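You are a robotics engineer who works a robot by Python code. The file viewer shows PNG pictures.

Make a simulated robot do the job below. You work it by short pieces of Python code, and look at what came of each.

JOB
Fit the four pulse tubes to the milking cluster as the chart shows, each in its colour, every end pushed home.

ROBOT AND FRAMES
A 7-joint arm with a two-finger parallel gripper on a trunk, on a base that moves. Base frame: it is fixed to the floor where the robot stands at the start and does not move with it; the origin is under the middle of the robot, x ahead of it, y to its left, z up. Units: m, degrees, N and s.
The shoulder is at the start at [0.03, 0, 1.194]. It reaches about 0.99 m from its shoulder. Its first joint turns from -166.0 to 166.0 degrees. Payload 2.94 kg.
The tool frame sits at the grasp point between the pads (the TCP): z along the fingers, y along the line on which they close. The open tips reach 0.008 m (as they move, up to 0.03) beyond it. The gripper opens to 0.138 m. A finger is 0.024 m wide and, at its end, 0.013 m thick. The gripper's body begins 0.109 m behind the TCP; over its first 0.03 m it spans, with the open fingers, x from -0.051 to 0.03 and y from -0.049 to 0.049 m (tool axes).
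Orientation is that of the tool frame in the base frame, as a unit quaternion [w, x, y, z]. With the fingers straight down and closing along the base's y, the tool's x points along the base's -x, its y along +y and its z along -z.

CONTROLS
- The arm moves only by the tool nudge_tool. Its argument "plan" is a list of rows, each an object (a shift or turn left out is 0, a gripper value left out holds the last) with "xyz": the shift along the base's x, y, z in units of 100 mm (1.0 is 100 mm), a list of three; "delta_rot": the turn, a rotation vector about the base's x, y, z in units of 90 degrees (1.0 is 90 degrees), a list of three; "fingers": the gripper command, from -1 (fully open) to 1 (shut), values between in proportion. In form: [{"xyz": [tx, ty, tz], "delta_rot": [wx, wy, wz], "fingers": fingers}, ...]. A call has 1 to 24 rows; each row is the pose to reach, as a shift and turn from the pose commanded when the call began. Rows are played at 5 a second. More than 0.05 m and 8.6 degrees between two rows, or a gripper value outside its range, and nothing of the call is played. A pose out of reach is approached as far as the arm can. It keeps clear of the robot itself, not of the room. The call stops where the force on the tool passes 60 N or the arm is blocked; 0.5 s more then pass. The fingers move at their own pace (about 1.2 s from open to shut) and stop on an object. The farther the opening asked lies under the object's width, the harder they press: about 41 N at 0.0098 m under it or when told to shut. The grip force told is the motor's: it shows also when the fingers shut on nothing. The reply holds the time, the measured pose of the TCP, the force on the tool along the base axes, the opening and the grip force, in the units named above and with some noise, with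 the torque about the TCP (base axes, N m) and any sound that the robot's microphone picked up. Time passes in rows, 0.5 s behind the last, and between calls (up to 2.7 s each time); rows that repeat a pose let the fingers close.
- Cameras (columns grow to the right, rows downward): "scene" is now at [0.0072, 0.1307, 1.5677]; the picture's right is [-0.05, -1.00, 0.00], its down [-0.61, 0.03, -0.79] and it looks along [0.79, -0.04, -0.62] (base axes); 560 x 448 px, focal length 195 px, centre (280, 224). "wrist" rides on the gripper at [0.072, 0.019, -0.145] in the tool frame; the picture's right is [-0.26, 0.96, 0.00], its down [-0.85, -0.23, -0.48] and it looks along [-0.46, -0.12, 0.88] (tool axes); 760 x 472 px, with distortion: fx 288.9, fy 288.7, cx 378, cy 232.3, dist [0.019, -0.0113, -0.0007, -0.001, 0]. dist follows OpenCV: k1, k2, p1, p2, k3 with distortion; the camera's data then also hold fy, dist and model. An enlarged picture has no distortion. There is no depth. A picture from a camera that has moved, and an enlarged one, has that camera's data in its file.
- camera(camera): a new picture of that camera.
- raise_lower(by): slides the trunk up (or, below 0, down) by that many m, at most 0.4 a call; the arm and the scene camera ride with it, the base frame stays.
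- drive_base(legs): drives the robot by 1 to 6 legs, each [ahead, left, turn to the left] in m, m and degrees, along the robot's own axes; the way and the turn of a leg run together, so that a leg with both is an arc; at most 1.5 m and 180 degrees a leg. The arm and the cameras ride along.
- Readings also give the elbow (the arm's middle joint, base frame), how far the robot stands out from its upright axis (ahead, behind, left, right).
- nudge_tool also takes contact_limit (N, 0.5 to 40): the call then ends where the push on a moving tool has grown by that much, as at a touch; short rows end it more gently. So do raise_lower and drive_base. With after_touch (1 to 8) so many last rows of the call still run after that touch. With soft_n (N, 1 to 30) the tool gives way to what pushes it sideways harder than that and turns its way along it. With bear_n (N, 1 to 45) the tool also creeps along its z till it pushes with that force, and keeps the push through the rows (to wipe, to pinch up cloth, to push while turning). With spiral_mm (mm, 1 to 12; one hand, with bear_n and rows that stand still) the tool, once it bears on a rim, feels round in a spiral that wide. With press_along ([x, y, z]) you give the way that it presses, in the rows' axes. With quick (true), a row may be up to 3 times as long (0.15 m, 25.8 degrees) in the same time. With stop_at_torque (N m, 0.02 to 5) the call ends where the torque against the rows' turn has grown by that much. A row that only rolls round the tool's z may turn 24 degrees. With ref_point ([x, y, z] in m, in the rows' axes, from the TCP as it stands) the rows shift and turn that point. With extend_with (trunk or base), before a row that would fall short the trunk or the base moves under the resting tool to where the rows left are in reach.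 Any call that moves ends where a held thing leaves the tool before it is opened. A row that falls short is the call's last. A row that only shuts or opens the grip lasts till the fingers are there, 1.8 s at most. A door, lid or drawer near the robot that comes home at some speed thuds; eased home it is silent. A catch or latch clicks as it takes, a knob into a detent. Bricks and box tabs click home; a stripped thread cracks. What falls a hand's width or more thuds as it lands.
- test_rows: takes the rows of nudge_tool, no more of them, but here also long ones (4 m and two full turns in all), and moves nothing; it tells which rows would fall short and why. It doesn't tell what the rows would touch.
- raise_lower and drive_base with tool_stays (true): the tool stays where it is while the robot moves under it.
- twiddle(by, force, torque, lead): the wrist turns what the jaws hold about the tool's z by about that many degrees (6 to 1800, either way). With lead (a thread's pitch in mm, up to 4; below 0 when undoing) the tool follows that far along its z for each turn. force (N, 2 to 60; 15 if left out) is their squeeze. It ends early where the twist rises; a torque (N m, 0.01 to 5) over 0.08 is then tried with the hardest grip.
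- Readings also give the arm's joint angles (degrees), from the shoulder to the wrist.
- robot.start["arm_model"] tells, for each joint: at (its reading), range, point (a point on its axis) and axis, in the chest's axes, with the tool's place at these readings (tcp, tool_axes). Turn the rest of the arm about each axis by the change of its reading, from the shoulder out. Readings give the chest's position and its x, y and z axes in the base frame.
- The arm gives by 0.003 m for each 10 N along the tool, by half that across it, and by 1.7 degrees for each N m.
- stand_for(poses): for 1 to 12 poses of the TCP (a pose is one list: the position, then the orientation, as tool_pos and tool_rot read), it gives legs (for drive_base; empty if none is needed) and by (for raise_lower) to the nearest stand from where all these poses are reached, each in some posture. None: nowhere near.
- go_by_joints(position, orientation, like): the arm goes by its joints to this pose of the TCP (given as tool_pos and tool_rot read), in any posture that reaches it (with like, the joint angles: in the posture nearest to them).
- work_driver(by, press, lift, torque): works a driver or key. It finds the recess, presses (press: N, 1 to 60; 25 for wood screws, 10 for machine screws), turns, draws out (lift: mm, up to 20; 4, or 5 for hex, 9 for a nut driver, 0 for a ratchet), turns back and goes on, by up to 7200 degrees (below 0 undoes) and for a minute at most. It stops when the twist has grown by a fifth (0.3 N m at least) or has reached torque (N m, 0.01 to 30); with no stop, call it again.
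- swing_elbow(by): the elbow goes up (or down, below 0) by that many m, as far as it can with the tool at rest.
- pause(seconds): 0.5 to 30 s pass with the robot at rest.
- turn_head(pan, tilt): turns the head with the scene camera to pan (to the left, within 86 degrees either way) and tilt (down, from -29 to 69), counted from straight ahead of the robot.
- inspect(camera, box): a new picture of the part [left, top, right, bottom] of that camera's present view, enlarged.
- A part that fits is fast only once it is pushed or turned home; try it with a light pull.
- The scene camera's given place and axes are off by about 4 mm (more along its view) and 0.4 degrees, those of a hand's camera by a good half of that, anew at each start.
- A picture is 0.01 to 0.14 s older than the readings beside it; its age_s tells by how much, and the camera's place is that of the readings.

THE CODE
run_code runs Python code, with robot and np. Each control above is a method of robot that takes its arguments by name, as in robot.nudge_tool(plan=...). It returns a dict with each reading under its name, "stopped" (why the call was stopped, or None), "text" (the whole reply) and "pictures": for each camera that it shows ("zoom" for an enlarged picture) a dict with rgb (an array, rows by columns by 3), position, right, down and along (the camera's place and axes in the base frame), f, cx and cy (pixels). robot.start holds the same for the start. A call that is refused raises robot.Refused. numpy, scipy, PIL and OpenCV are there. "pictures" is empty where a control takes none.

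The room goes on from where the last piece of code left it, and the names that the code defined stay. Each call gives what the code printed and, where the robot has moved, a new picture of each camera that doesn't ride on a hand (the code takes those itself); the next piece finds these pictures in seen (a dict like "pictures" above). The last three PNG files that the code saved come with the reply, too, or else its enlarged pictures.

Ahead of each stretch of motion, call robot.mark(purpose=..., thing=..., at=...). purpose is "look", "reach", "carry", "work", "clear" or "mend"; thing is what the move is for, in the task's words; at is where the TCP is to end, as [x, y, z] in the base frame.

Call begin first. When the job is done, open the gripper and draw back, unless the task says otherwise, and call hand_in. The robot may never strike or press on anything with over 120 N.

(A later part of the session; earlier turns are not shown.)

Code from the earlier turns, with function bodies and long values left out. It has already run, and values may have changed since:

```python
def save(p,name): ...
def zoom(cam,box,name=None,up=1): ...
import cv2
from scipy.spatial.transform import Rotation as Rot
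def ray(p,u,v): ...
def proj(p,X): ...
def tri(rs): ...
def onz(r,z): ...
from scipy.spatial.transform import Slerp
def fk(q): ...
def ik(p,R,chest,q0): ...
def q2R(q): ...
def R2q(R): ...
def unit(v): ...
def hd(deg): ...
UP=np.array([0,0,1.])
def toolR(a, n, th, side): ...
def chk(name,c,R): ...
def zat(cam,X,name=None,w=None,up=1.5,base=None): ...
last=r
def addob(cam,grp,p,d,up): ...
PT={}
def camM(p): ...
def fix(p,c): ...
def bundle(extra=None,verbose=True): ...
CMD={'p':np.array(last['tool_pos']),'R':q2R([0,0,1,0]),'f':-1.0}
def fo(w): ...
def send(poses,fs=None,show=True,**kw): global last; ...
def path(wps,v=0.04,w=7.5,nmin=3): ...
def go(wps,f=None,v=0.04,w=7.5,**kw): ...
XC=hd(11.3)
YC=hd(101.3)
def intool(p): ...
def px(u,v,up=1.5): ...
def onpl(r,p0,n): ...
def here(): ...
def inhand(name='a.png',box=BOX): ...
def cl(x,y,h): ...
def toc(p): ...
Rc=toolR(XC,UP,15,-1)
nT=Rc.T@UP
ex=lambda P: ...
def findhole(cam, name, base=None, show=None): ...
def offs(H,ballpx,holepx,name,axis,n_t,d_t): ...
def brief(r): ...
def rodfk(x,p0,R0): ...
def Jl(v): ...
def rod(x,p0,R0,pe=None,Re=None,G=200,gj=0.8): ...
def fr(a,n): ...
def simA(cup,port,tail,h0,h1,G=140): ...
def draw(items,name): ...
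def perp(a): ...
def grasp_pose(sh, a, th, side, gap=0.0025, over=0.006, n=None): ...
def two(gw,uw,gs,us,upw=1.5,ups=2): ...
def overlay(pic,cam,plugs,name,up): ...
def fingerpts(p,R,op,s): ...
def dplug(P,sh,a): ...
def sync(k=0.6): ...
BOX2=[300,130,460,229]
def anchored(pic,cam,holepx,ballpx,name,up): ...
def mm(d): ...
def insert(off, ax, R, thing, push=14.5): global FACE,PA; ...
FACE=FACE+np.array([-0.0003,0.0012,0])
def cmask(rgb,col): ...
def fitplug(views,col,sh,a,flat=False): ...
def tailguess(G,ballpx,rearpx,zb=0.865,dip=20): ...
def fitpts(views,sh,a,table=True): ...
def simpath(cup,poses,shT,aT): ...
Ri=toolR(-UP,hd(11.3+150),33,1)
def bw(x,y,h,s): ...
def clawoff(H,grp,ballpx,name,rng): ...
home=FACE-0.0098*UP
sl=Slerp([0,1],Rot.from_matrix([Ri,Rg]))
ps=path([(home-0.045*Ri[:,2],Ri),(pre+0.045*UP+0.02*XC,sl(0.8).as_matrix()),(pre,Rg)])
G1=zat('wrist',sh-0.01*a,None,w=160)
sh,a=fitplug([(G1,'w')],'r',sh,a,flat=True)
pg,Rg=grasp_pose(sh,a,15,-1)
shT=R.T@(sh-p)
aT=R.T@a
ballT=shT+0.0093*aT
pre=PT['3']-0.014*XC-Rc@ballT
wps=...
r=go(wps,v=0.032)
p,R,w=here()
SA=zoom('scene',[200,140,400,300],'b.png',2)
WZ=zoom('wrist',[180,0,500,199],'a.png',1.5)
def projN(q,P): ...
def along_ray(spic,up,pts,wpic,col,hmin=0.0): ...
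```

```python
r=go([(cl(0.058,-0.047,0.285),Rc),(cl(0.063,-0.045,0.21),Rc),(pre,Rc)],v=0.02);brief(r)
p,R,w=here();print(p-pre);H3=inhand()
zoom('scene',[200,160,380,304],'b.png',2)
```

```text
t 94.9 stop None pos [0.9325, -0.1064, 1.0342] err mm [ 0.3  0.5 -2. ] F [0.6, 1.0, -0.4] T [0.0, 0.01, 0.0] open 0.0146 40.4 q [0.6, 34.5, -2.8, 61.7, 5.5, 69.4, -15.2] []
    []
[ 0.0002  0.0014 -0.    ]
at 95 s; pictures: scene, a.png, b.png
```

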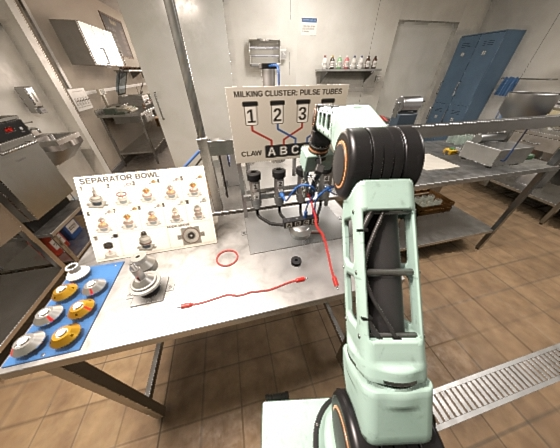

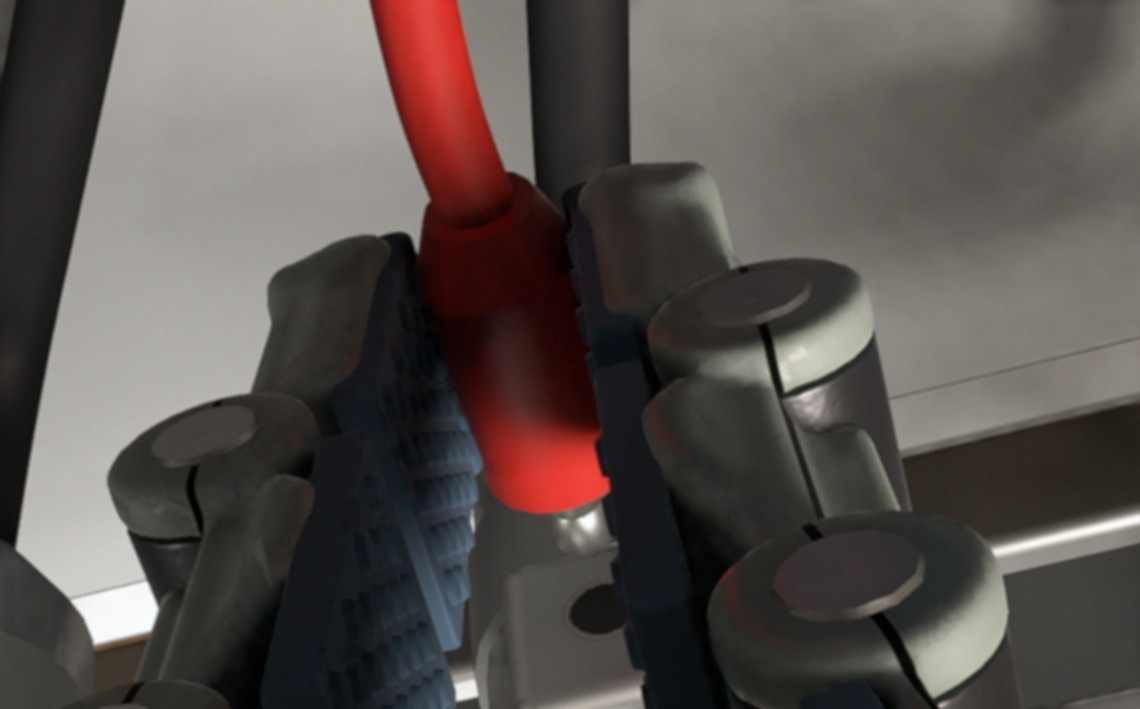

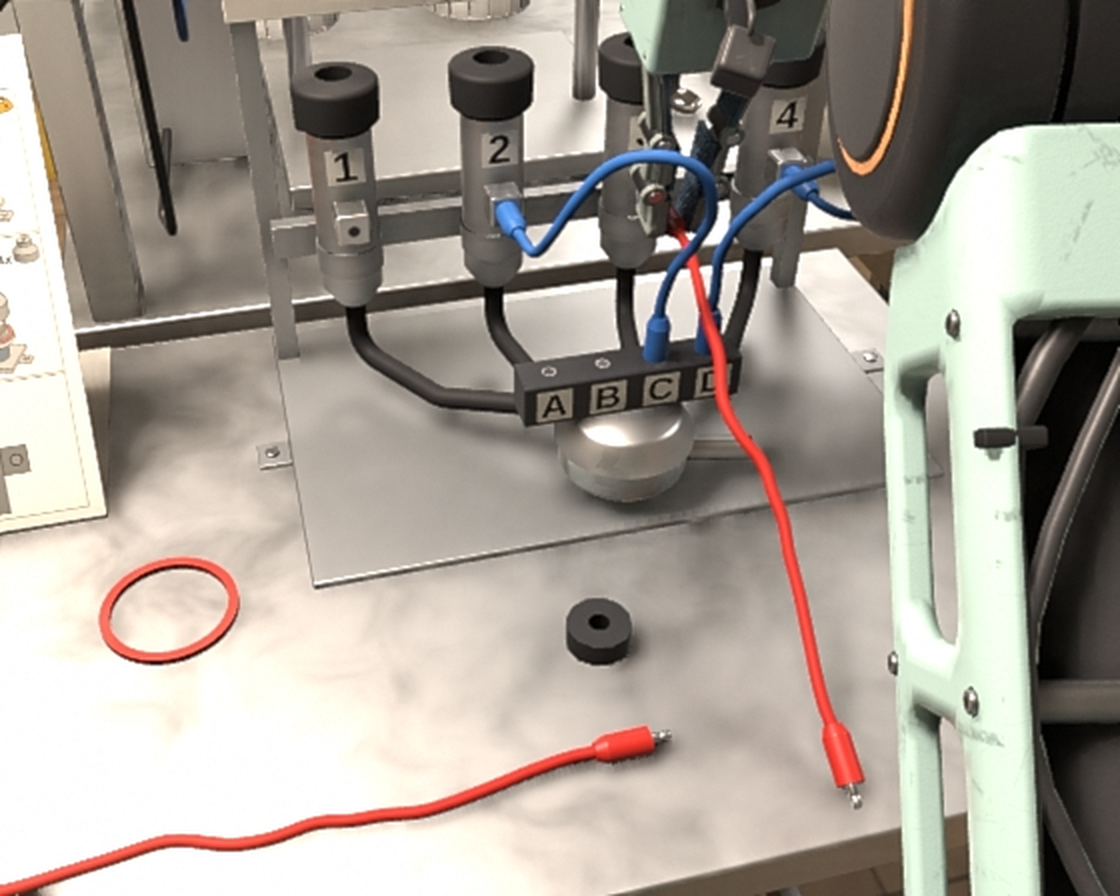

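```python
d=offs(H3,(585,530),(602,609),'3',XC,nT,-0.0262)
assert abs(d@YC)<0.003 and abs(d[2])<0.003
ok=insert(-(d+0.0005*UP),XC,Rc,'red pulse tube end into cup 3',push=18);print(ok)
if last['wrist_force'][0]<-12:
    r=send([(FACE+s*0.001*XC,Rc) for s in (13,10,8.3,7.2)]);brief(r);print('depth',(here()[0]-PA)@XC*1e3)
H=inhand()
G2=zat('scene',cl(-0.22,-0.01,0.01),'b.png',up=2)
```

```text
ball [-0.0242 -0.0006  0.0336] hole-ball by picture [11.7 -1.  -0.4] by fit [11.7 -0.7 -0.4]
t 96.9 stop None pos [0.9467, -0.1043, 1.0359] err mm [-0.1  0.7 -0.4] F [-2.5, -1.0, 0.3] T [0.02, 0.02, -0.01] open 0.0146 40.5 q [0.4, 37.7, -2.8, 56.1, 5.4, 72.0, -14.6] []
    []
depth 3.1514723579119397
t 99.0 stop None pos [0.9534, -0.104, 1.0359] err mm [-8.1 -1.9 -0.4] F [-16.7, -1.8, 0.1] T [-0.05, 0.45, 0.0] open 0.0146 40.9 q [0.3, 40.8, -2.8, 50.7, 5.2, 75.2, -14.1] []
    ['heard: snap']
depth 11.305971505364752
True
t 100.1 stop None pos [0.9523, -0.1037, 1.0366] err mm [1.3 0.5 0.3] F [4.2, 0.9, -0.5] T [0.02, -0.1, -0.05] open 0.0146 40.4 q [0.5, 38.6, -2.7, 54.7, 5.5, 72.0, -14.6] []
    []
depth 9.75016068375075
at 100 s; pictures: scene, a.png, b.png
```

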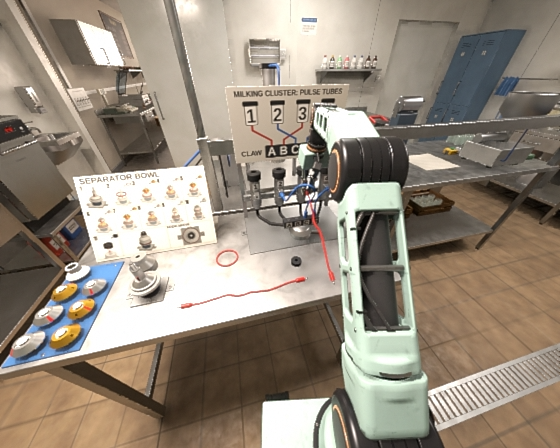

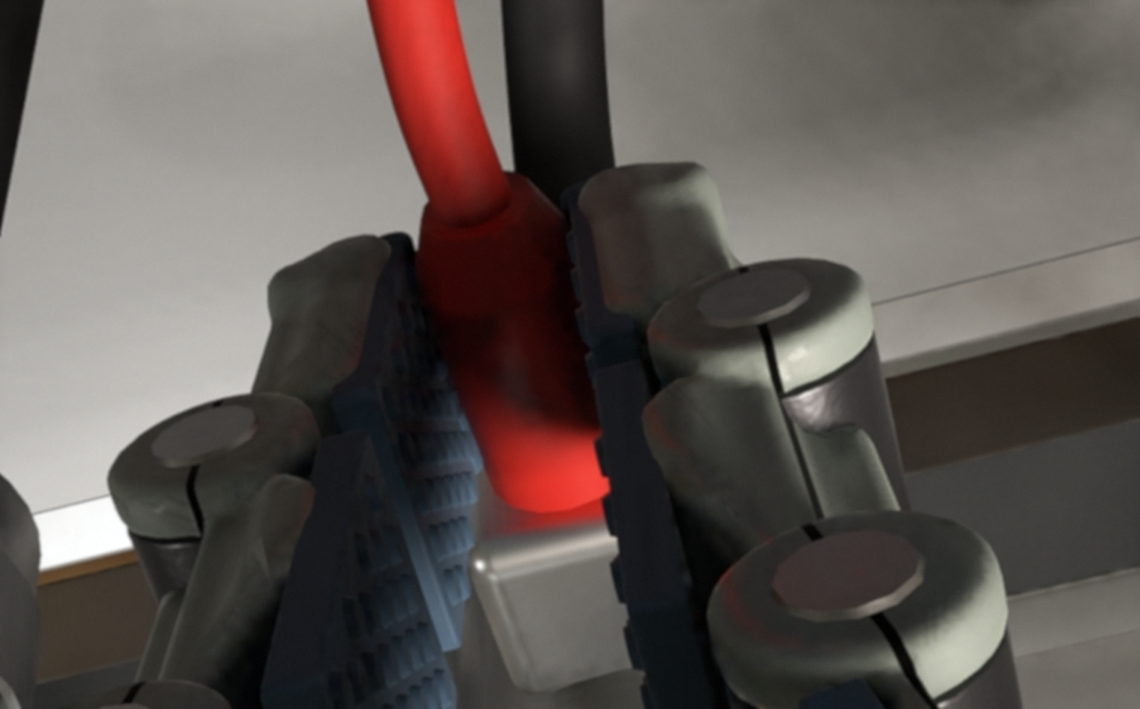

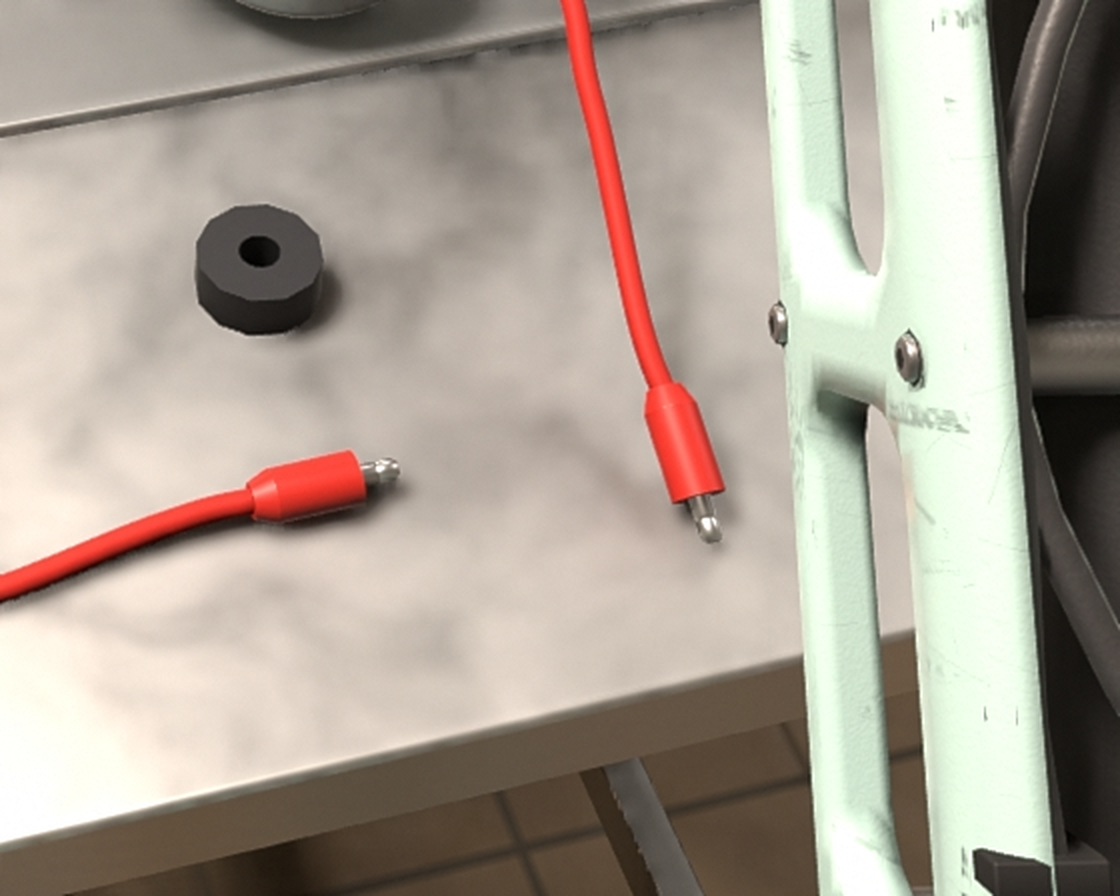

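```python
sh,a=tailguess(G2,(708,529),(664,391),zb=0.8635,dip=25);G2old=G2
home=FACE+0.009*XC
robot.mark(purpose='clear',thing='red pulse tube end at cup 3',at=list(map(float,cl(0.06,-0.05,0.27))))
r=send([(home,Rc),(home,Rc)],fo(0.028))
pg,Rg=grasp_pose(sh,a,33,1)
robot.mark(purpose='reach',thing='free end of the red pulse tube',at=list(map(float,pg)))
pre=pg-0.045*Rg[:,2]
sl=Slerp([0,1],Rot.from_matrix([Rc,Rg]))
r=go([(cl(0.06,-0.05,0.27),Rc),(cl(-0.02,-0.052,0.305),sl(0.2).as_matrix()),(cl(-0.13,-0.045,0.26),sl(0.5).as_matrix()),(pre,Rg)])
print(sync(0.5))
G1=zat('wrist',sh-0.01*a,None,w=160);G2=zat('scene',sh+0.02*UP,None)
sh,a=fitplug([(G1,'w'),(G2old,'s')],'r',sh,a);overlay(G1,'w',[(sh,a)],'a.png',1.5);overlay(G2,'s',[(sh,a)],'b.png',2)
```

```text
[-0.2418 -0.0359  0.0035] 0.0376210401444667 -169.31311074498083
t 100.8 stop None pos [0.9527, -0.1044, 1.0359] err mm [-0.  -0.6 -0.4] F [0.5, -0.2, -0.3] T [-0.01, -0.02, 0.0] open 0.0275 0.1 q [0.6, 38.4, -2.7, 54.9, 5.5, 71.9, -14.7] []
t 104.3 stop None pos [0.6543, -0.147, 0.9494] err mm [-2.4  0.5  1.4] F [-0.2, -0.4, 0.1] T [0.02, 0.06, 0.01] open 0.0275 0.2 q [2.3, 9.7, -3.9, 112.1, -1.6, 65.0, -16.2] []
[-0.0019  0.0019  0.0001]
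shoulder [ 0.6371 -0.1518  0.8629] [-0.2333 -0.0366  0.0029] heading -168.8 dip 27.1 shift [ 0.0027 -0.0011  0.0003] median res 0.34
at 104 s; pictures: scene, a.png, b.png
```

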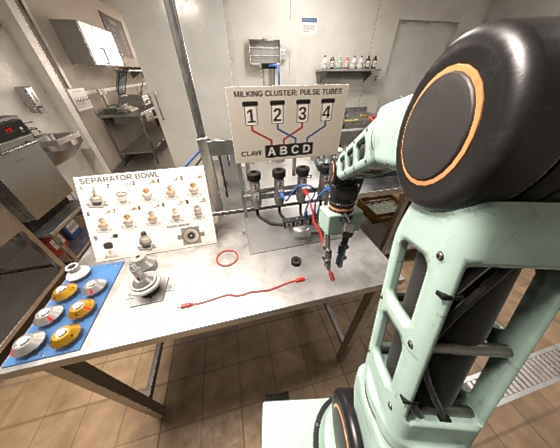

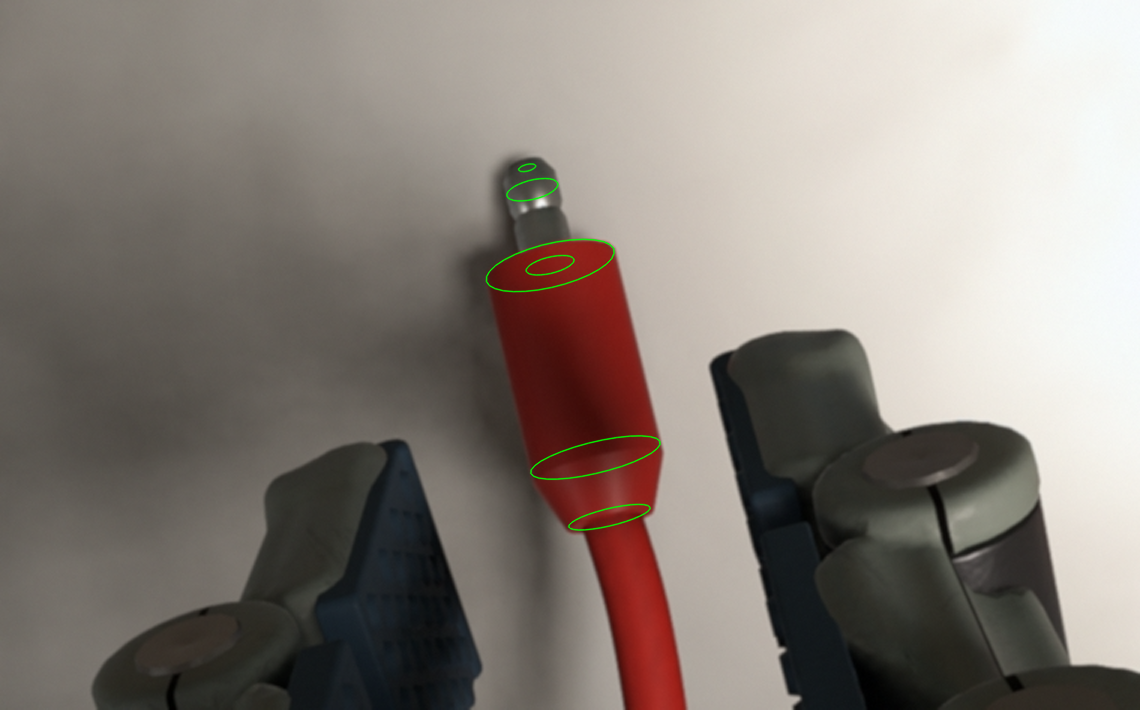

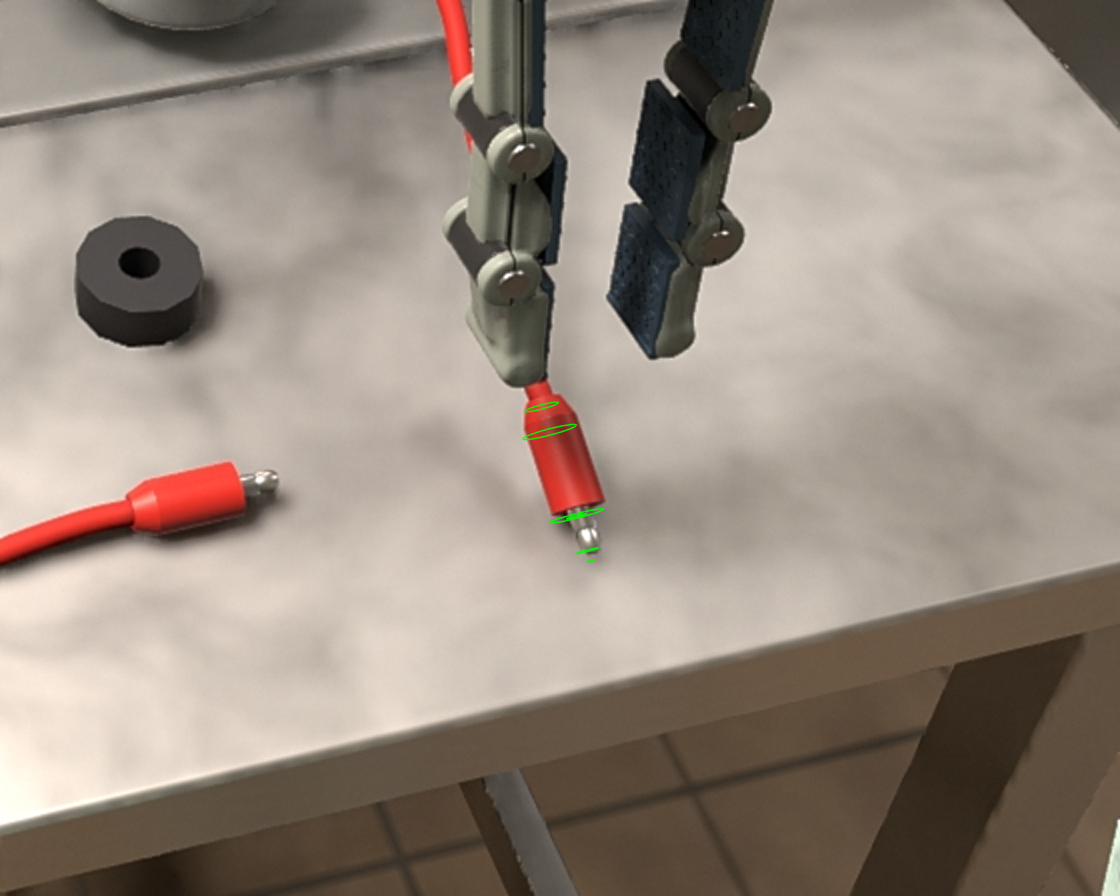

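```python
sh,a=fitpts([(G1,'w',1.5,[(531,185),(550,265),(611,522)]),(G2,'s',2,[(588,542),(579,508),(543,400)])],sh,a)
pg,Rg=grasp_pose(sh,a,33,1,gap=0.002,over=0.007)
r=go([(pg-0.01*Rg[:,2],Rg),(pg,Rg)],fo(0.023),v=0.01,w=5,contact_limit=3);brief(r)
assert not r['stopped']
r=send([(CMD['p'],CMD['R'])],1.0)
p,R,w=here();print(p-pg);H1=inhand('c.png')
p=0.6*p+0.2*np.array(r['tool_pos'])+0.2*pg
shT=R.T@(sh-p);aT=R.T@a;ballT=shT+0.0093*aT;ballT[1]=0;print(ballT,aT,np.linalg.norm(ballT-intool(H1)['position']))
assert 0.0135<r['opening']<0.016
Ri=toolR(-UP,hd(11.3+150),33,1)
pre=PT['B']+0.016*UP-Ri@ballT
sl=Slerp([0,1],Rot.from_matrix([CMD['R'],Ri]))
wps=[bw(-0.228,-0.028,0.045,0.12),bw(-0.14,0.015,0.11,0.6),bw(-0.05,0.024,0.125,0.92),(pre,Ri)]
go(wps,test=True)
robot.mark(purpose='carry',thing='red pulse tube end to claw port B',at=list(map(float,pre-0.025*UP)))
r=go(wps,v=0.026,w=5.5);brief(r)
p,R,w=here();print(p-pre,np.degrees(Rot.from_matrix(R@Ri.T).as_rotvec()))
BOX3=[300,110,460,209]
H=inhand(box=BOX3);save(w,'b.png')
```

```text
shoulder [ 0.6363 -0.1515  0.8671] [-0.234  -0.0361  0.0071] heading -169.0 dip 24.8 +-2.1 shift [ 0.0001 -0.      0.    ] max res 0.69
t 106.6 stop None pos [0.65, -0.1478, 0.9008] err mm [-1.4  0.8 -0.7] F [0.0, -0.1, -0.2] T [0.0, -0.06, 0.04] open 0.0236 0.1 q [2.7, 13.8, -4.0, 115.7, -1.5, 58.5, -16.5] []
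    []
t 107.4 stop None pos [0.6499, -0.1477, 0.9007] err mm [-1.5  0.9 -0.8] F [-0.1, 1.1, 0.4] T [-0.05, 0.03, -0.04] open 0.0151 40.8 q [2.7, 13.8, -4.0, 115.7, -1.5, 58.5, -16.5] ['mean force: [-0.21, -0.02, -0.29]']
[ 0.001   0.0013 -0.0008]
[0.0187 0.     0.0407] [ 0.8387 -0.0048  0.5445] 0.1939060646352092
12 rows
every row is in reach
t 111.9 stop None pos [0.8311, -0.0464, 1.0135] err mm [-0.9 -0.2 -0.3] F [-0.4, 0.7, -0.9] T [-0.05, -0.01, 0.0] open 0.0151 40.6 q [-30.9, 7.4, -11.1, 126.2, -95.4, 30.7, 120.9] []
    []
[-0.0011  0.0014  0.0006] [-0.0983 -0.1234  0.2319]
at 112 s; pictures: scene, c.png, a.png, b.png
```

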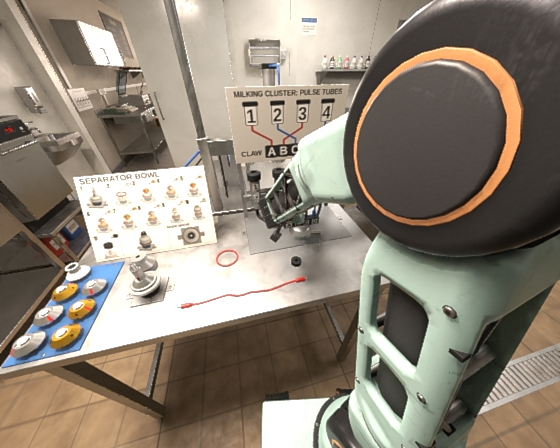

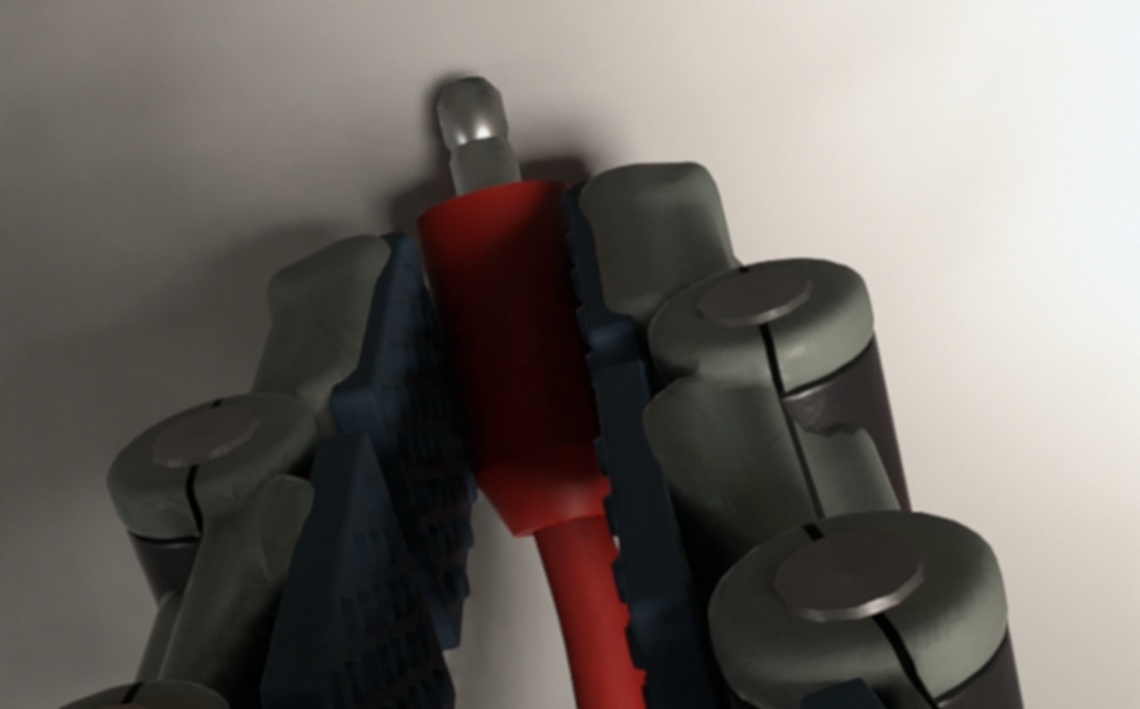

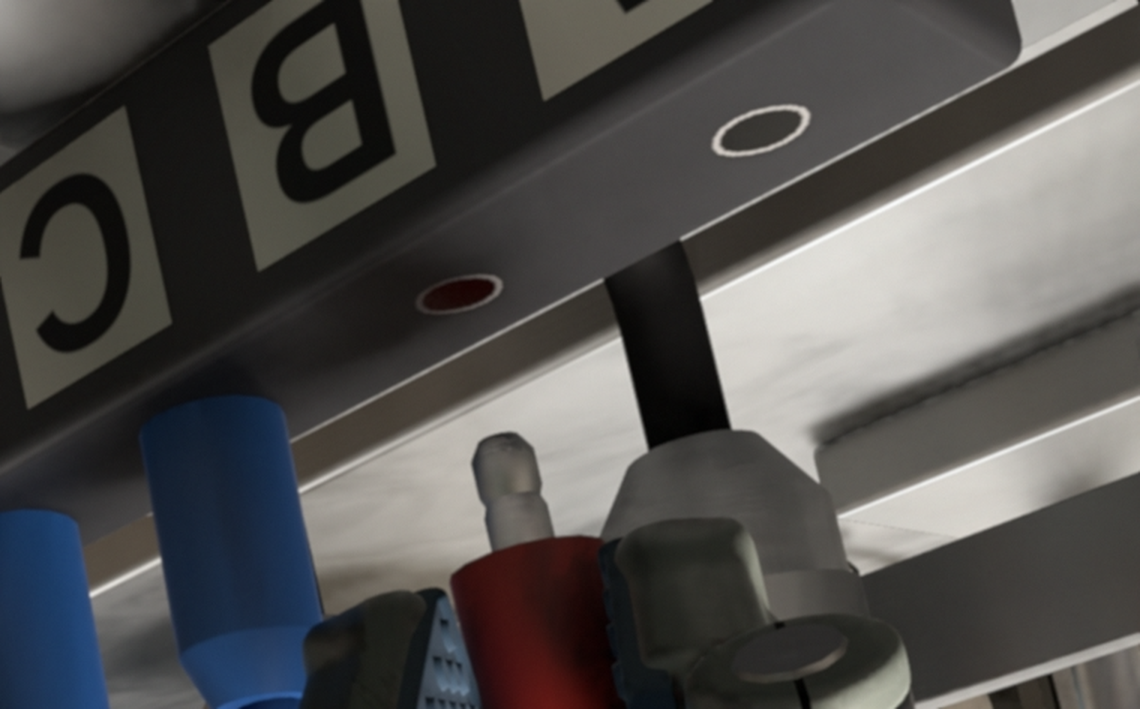

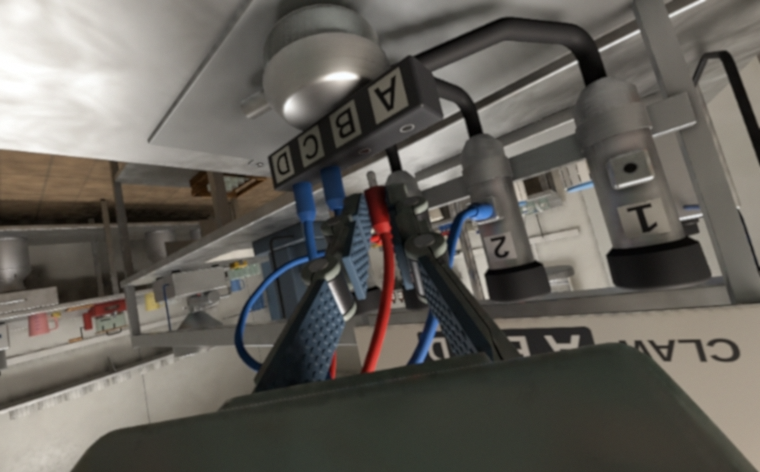

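```python
addob('w','w8',H,{'A':(761,130.5),'B':(459,294)},1.5)
z,c,_=findhole('wrist','1',w);addob('w','w8',z,{'1':c},1)
g=bundle(ex,verbose=False);print(g['w8'])
off=clawoff(H,'w8',(505.5,463),'B',0.1942)
assert np.abs(off[:2]).max()<0.004
ok=insert(off,-UP,Ri,'red pulse tube end into claw port B',push=20);print(ok)
H=inhand('b.png',box=BOX2)
if ok:
    r=send([(FACE-s*0.001*UP,Ri) for s in (14,10.5,8.8,7.5)]);brief(r);print('depth',-(here()[0]-PA)[2]*1e3)
    H=inhand(box=BOX2)
```

```text
1 pred [377.7 232.6] found [380.7 237.8] area ratio 1.24
[ 0.0002 -0.0004  0.0003  0.0001 -0.0002 -0.0002]
off [ 0.1  0.8 16.8] hole px [458.8691 294.126 ]
t 114.2 stop None pos [0.8308, -0.0465, 0.995] err mm [-1.2  0.5  1. ] F [-3.1, 2.0, 3.2] T [-0.03, -0.02, -0.03] open 0.0151 41.0 q [-30.6, 9.6, -11.0, 127.3, -100.8, 30.8, 127.3] []
    []
depth 1.5556266027030308
False
at 114 s; pictures: scene, b.png
```

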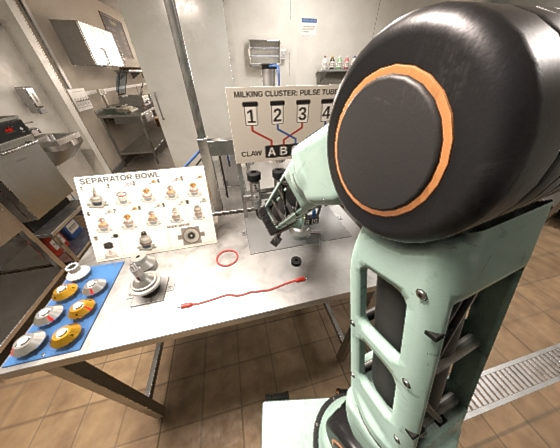

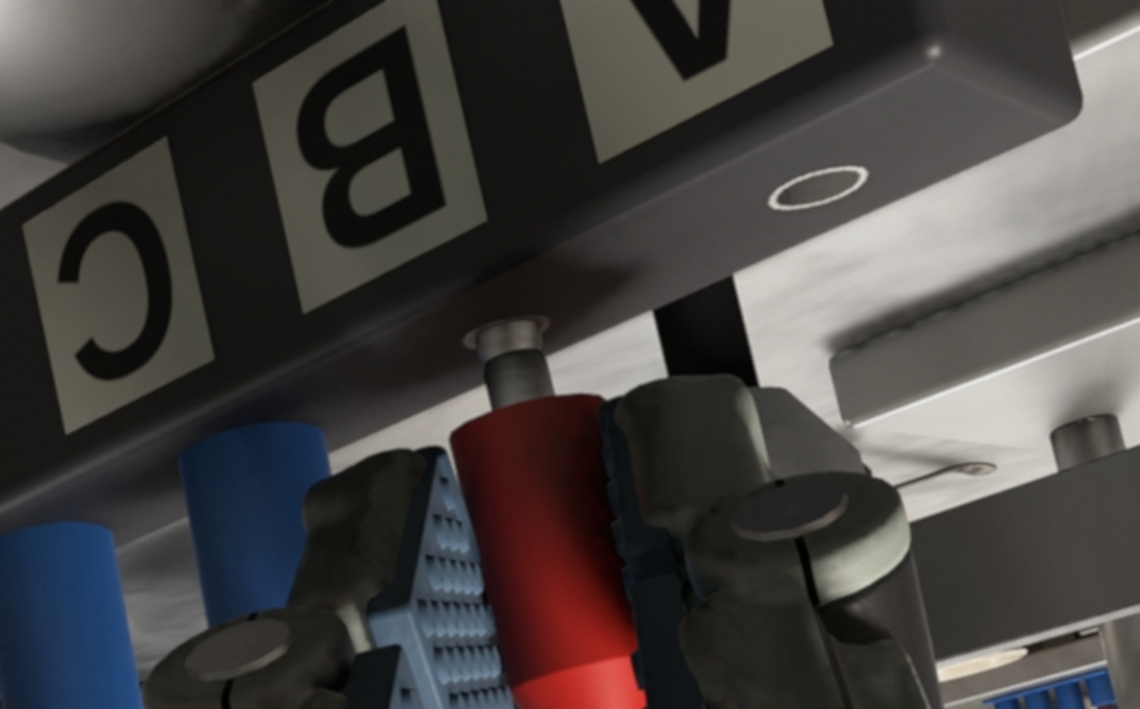

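```python
FACE=FACE+np.array([-0.001,0.0006,0])
r=send([(FACE-s*0.001*UP,Ri) for s in np.linspace(4.5,20,8)],contact_limit=26);brief(r);print('depth',-(here()[0]-PA)[2]*1e3)
H=inhand('b.png',box=BOX2)
if 'snap' in r['text']:
    r=send([(FACE-s*0.001*UP,Ri) for s in (14,10.5,8.8,7.5)]);brief(r);print('depth',-(here()[0]-PA)[2]*1e3)
    H=inhand(box=BOX2)
G2=zat('scene',cl(-0.2,0.1,0.01),'c.png',up=2)
```

```text
t 116.1 stop None pos [0.8318, -0.0473, 0.9853] err mm [ 0.8 -0.9  8.3] F [-5.2, 0.5, 16.9] T [-0.05, -0.33, -0.02] open 0.0151 40.6 q [-30.5, 11.1, -10.7, 128.4, -106.0, 32.1, 133.6] []
    ['heard: snap']
depth 10.642201517278016
t 117.0 stop None pos [0.8317, -0.046, 0.9865] err mm [ 0.7  0.4 -3. ] F [1.1, 0.7, -5.0] T [0.05, 0.07, -0.01] open 0.0151 40.7 q [-30.3, 10.3, -10.8, 127.7, -102.3, 30.7, 129.2] []
    []
depth 10.424566753638342
at 117 s; pictures: scene, b.png, a.png, c.png
```

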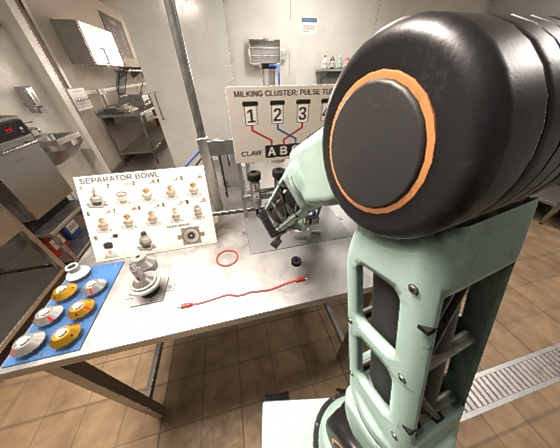

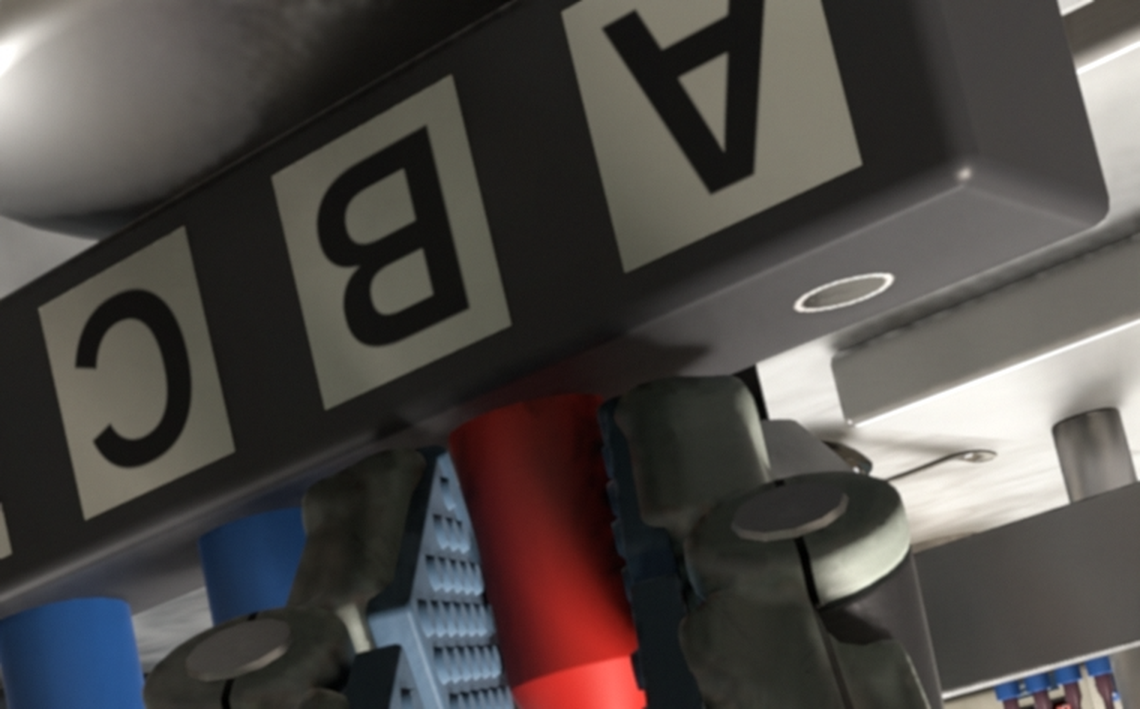

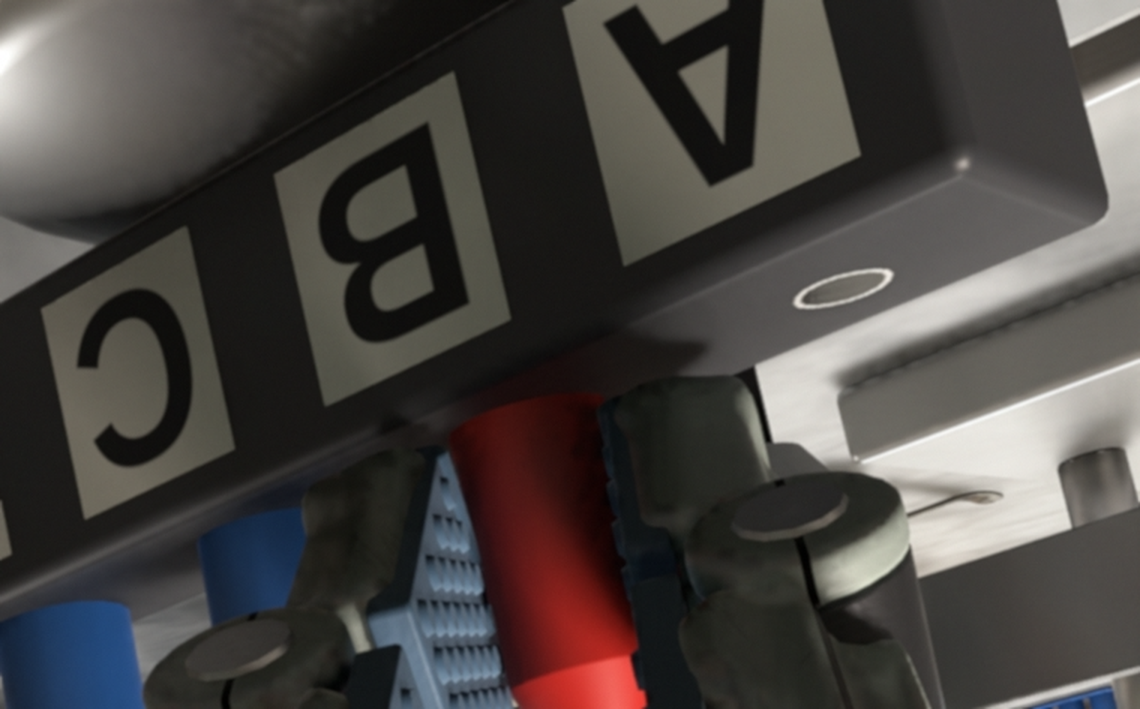

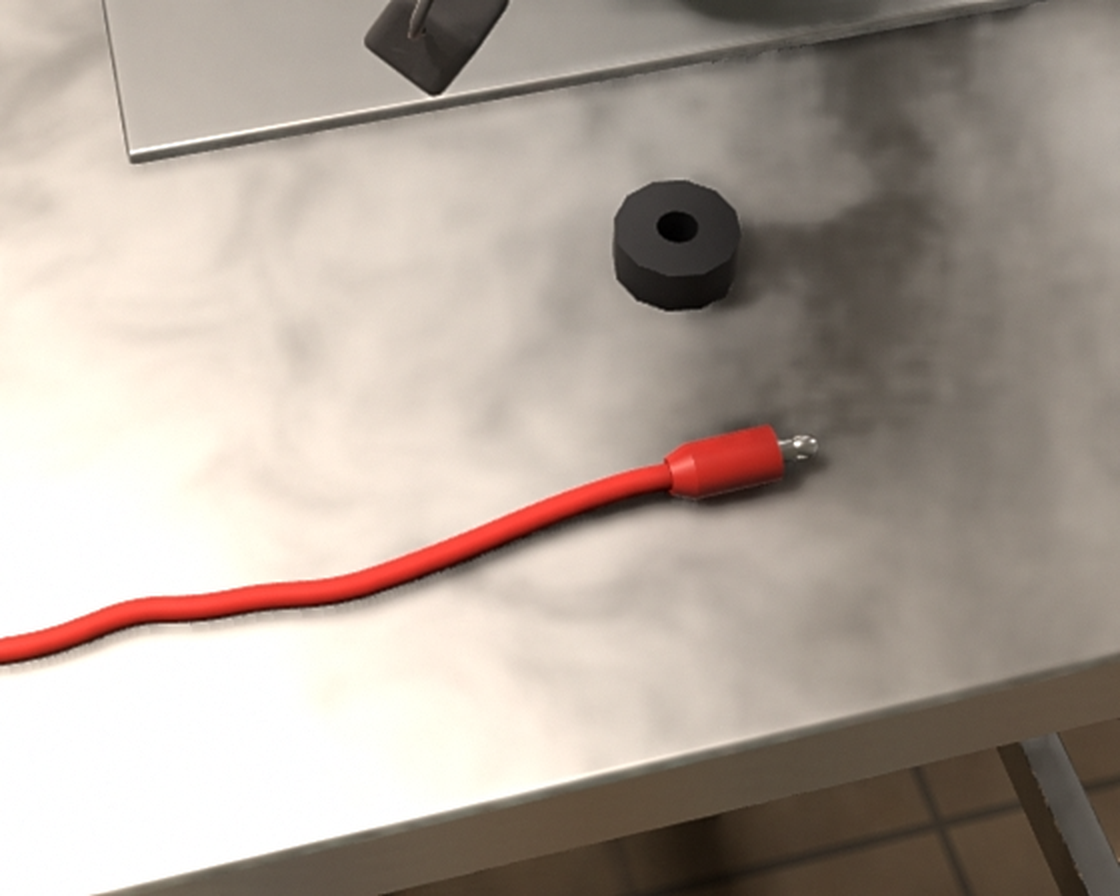

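```python
q=fix(G2,'s');sh=onz(ray(q,*px(778,452,2)),0.8676);a=unit(sh-onz(ray(q,*px(669,477,2)),0.8676));print(toc(sh),np.degrees(np.arctan2(a[1],a[0])))
home=FACE-0.0102*UP
robot.mark(purpose='clear',thing='red pulse tube end at claw port B',at=list(map(float,home-0.05*Ri[:,2])))
r=send([(home,Ri),(home,Ri)],fo(0.022))
pg,Rg=grasp_pose(sh,a,15,-1)
robot.mark(purpose='reach',thing='second red pulse tube end',at=list(map(float,pg)))
pre=pg+0.045*UP
sl=Slerp([0,1],Rot.from_matrix([Ri,Rg]))
ps=path([(home-0.045*Ri[:,2],Ri),(pre+0.045*UP+0.02*XC,sl(0.8).as_matrix()),(pre,Rg)])
r=send(ps,[fo(0.022)]*3+[fo(0.028)]*(len(ps)-3))
print(sync(0.5))
G1=zat('wrist',sh-0.01*a,None,w=160)
sh,a=fitplug([(G1,'w')],'r',sh,a,flat=True);overlay(G1,'w',[(sh,a)],'a.png',1.5)
zoom('scene',[240,150,380,262],'b.png',2)
```

```text
[-0.2061  0.0505  0.0076] -77.70695734519367
t 117.6 stop None pos [0.8327, -0.0464, 0.9882] err mm [ 1.7 -0.   1.4] F [-0.5, 1.0, 0.7] T [-0.03, 0.01, 0.01] open 0.0215 0.0 q [-30.2, 10.4, -10.8, 127.6, -102.3, 30.6, 129.1] []
t 121.1 stop None pos [0.6424, -0.0403, 0.9401] err mm [ 0.3 -0.6  1.4] F [0.6, 0.6, -0.2] T [0.0, 0.0, -0.02] open 0.0274 0.1 q [-44.5, 5.6, -25.7, 120.7, -15.2, 56.8, 105.6] []
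[ 0.0014 -0.0014  0.0015]
shoulder [ 0.6469 -0.0602  0.8676] [-0.2057  0.0513  0.0076] heading -77.4 dip -0.0 shift [0. 0. 0.] median res 0.94
at 121 s; pictures: scene, a.png, b.png
```

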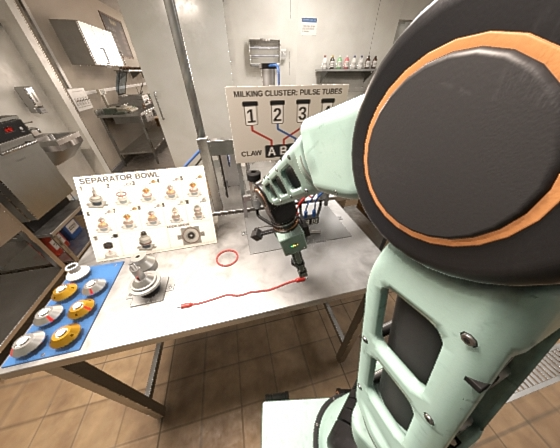

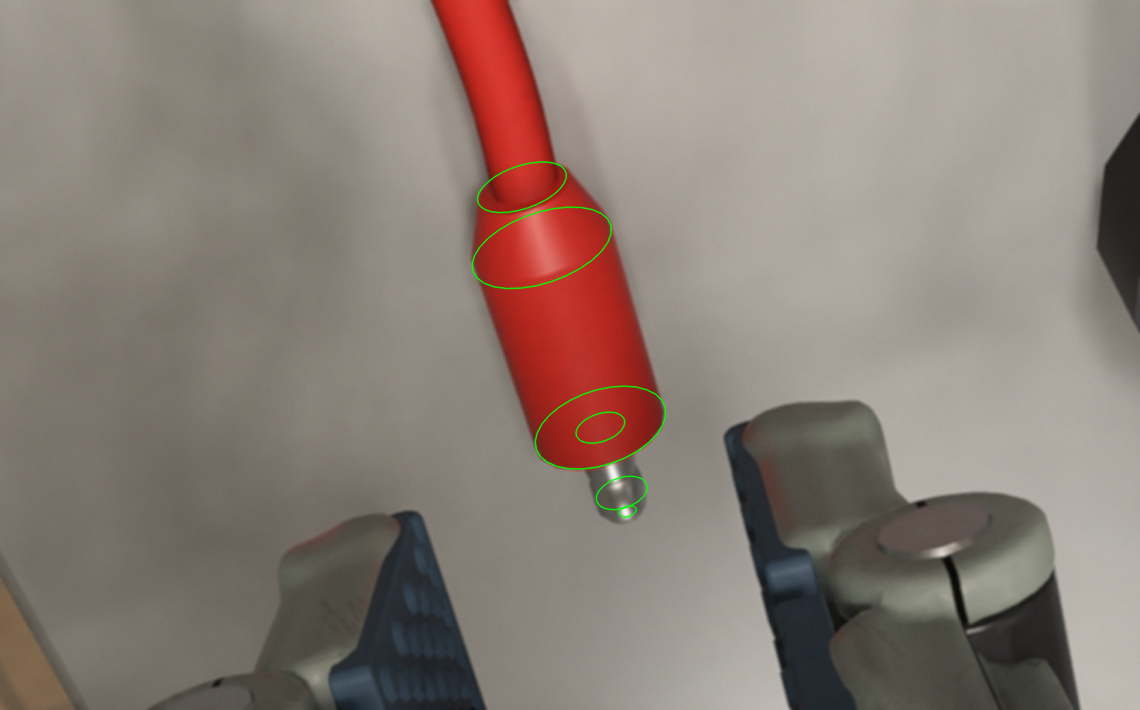

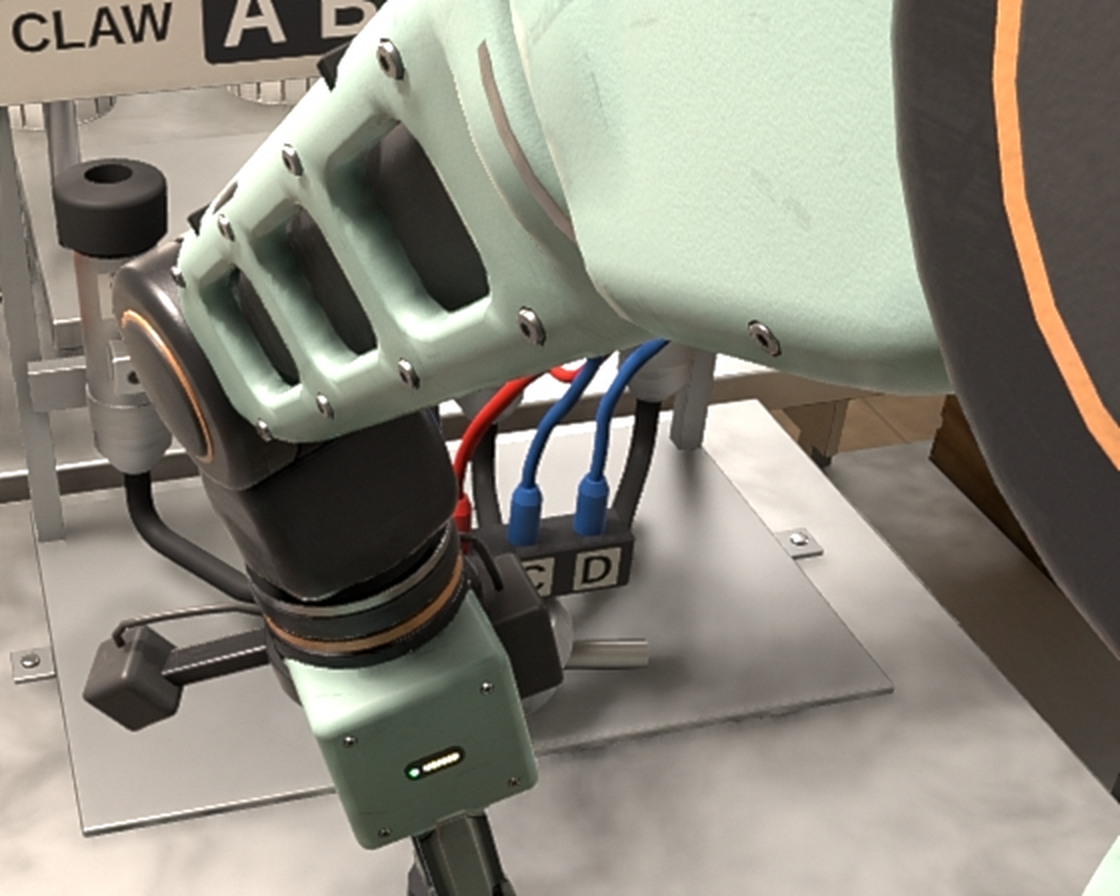

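```python
pg,Rg=grasp_pose(sh,a,15,-1);pg[2]=0.8937
r=go([(pg+0.008*UP,Rg),(pg,Rg)],fo(0.024),v=0.01,contact_limit=4)
r=send([(CMD['p'],CMD['R'])],1.0)
p,R,w=here();print(p-pg);H1=inhand('c.png')
p=0.5*p+0.25*np.array(r['tool_pos'])+0.25*pg
shT=R.T@(sh-p);aT=R.T@a;ballT=shT+0.0093*aT;ballT[1]=0;print(ballT,aT,ballT@nT)
assert 0.0135<r['opening']<0.016
pre=PT['1']-0.014*XC-Rc@ballT
robot.mark(purpose='carry',thing='second red pulse tube end to cup 1',at=list(map(float,pre+0.023*XC)))
wps=[(cl(-0.2,0.07,0.20),toolR(hd(-74),UP,15,-1)),(cl(-0.14,0.10,0.30),toolR(hd(-55),UP,15,-1)),(cl(-0.01,0.14,0.29),toolR(hd(-8),UP,15,-1)),(pre-0.02*XC+0.02*UP,toolR(hd(8),UP,15,-1)),(pre,Rc)]
go(wps,test=True)
r=go(wps,v=0.032);brief(r)
p,R,w=here();print(p-pre);H3=inhand();WZ=zoom('wrist',[0,0,400,248]);WB=w
SA=zoom('scene',[200,160,380,304],'b.png',2)
```

```text
t 123.6 stop None pos [0.6413, -0.0391, 0.8933] err mm [-0.9 -0.2 -0.4] F [-0.2, 0.8, 0.0] T [-0.05, 0.01, -0.03] open 0.0237 0.0 q [-43.7, 10.4, -25.1, 124.4, -14.5, 48.6, 106.2] []
t 124.3 stop None pos [0.6413, -0.0391, 0.8932] err mm [-0.9 -0.2 -0.5] F [0.5, 0.1, 0.5] T [-0.04, -0.01, 0.0] open 0.0149 40.6 q [-43.7, 10.4, -25.1, 124.4, -14.5, 48.6, 106.2] ['mean force: [0.1, 0.11, 0.07]']
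[ 0.0004 -0.0006 -0.0007]
[-0.0229  0.      0.0329] [-0.9645 -0.0014  0.2642] -0.025794725959228746
20 rows
every row is in reach
t 129.2 stop None pos [0.8905, 0.0887, 1.0358] err mm [-2.  -0.7  0.6] F [0.8, 0.1, -0.4] T [0.01, -0.02, -0.01] open 0.0149 40.6 q [-25.9, 31.9, -13.8, 66.8, 7.0, 66.9, 1.8] []
    []
[-0.0003 -0.0009 -0.0001]
at 129 s; pictures: scene, c.png, a.png, b.png
```

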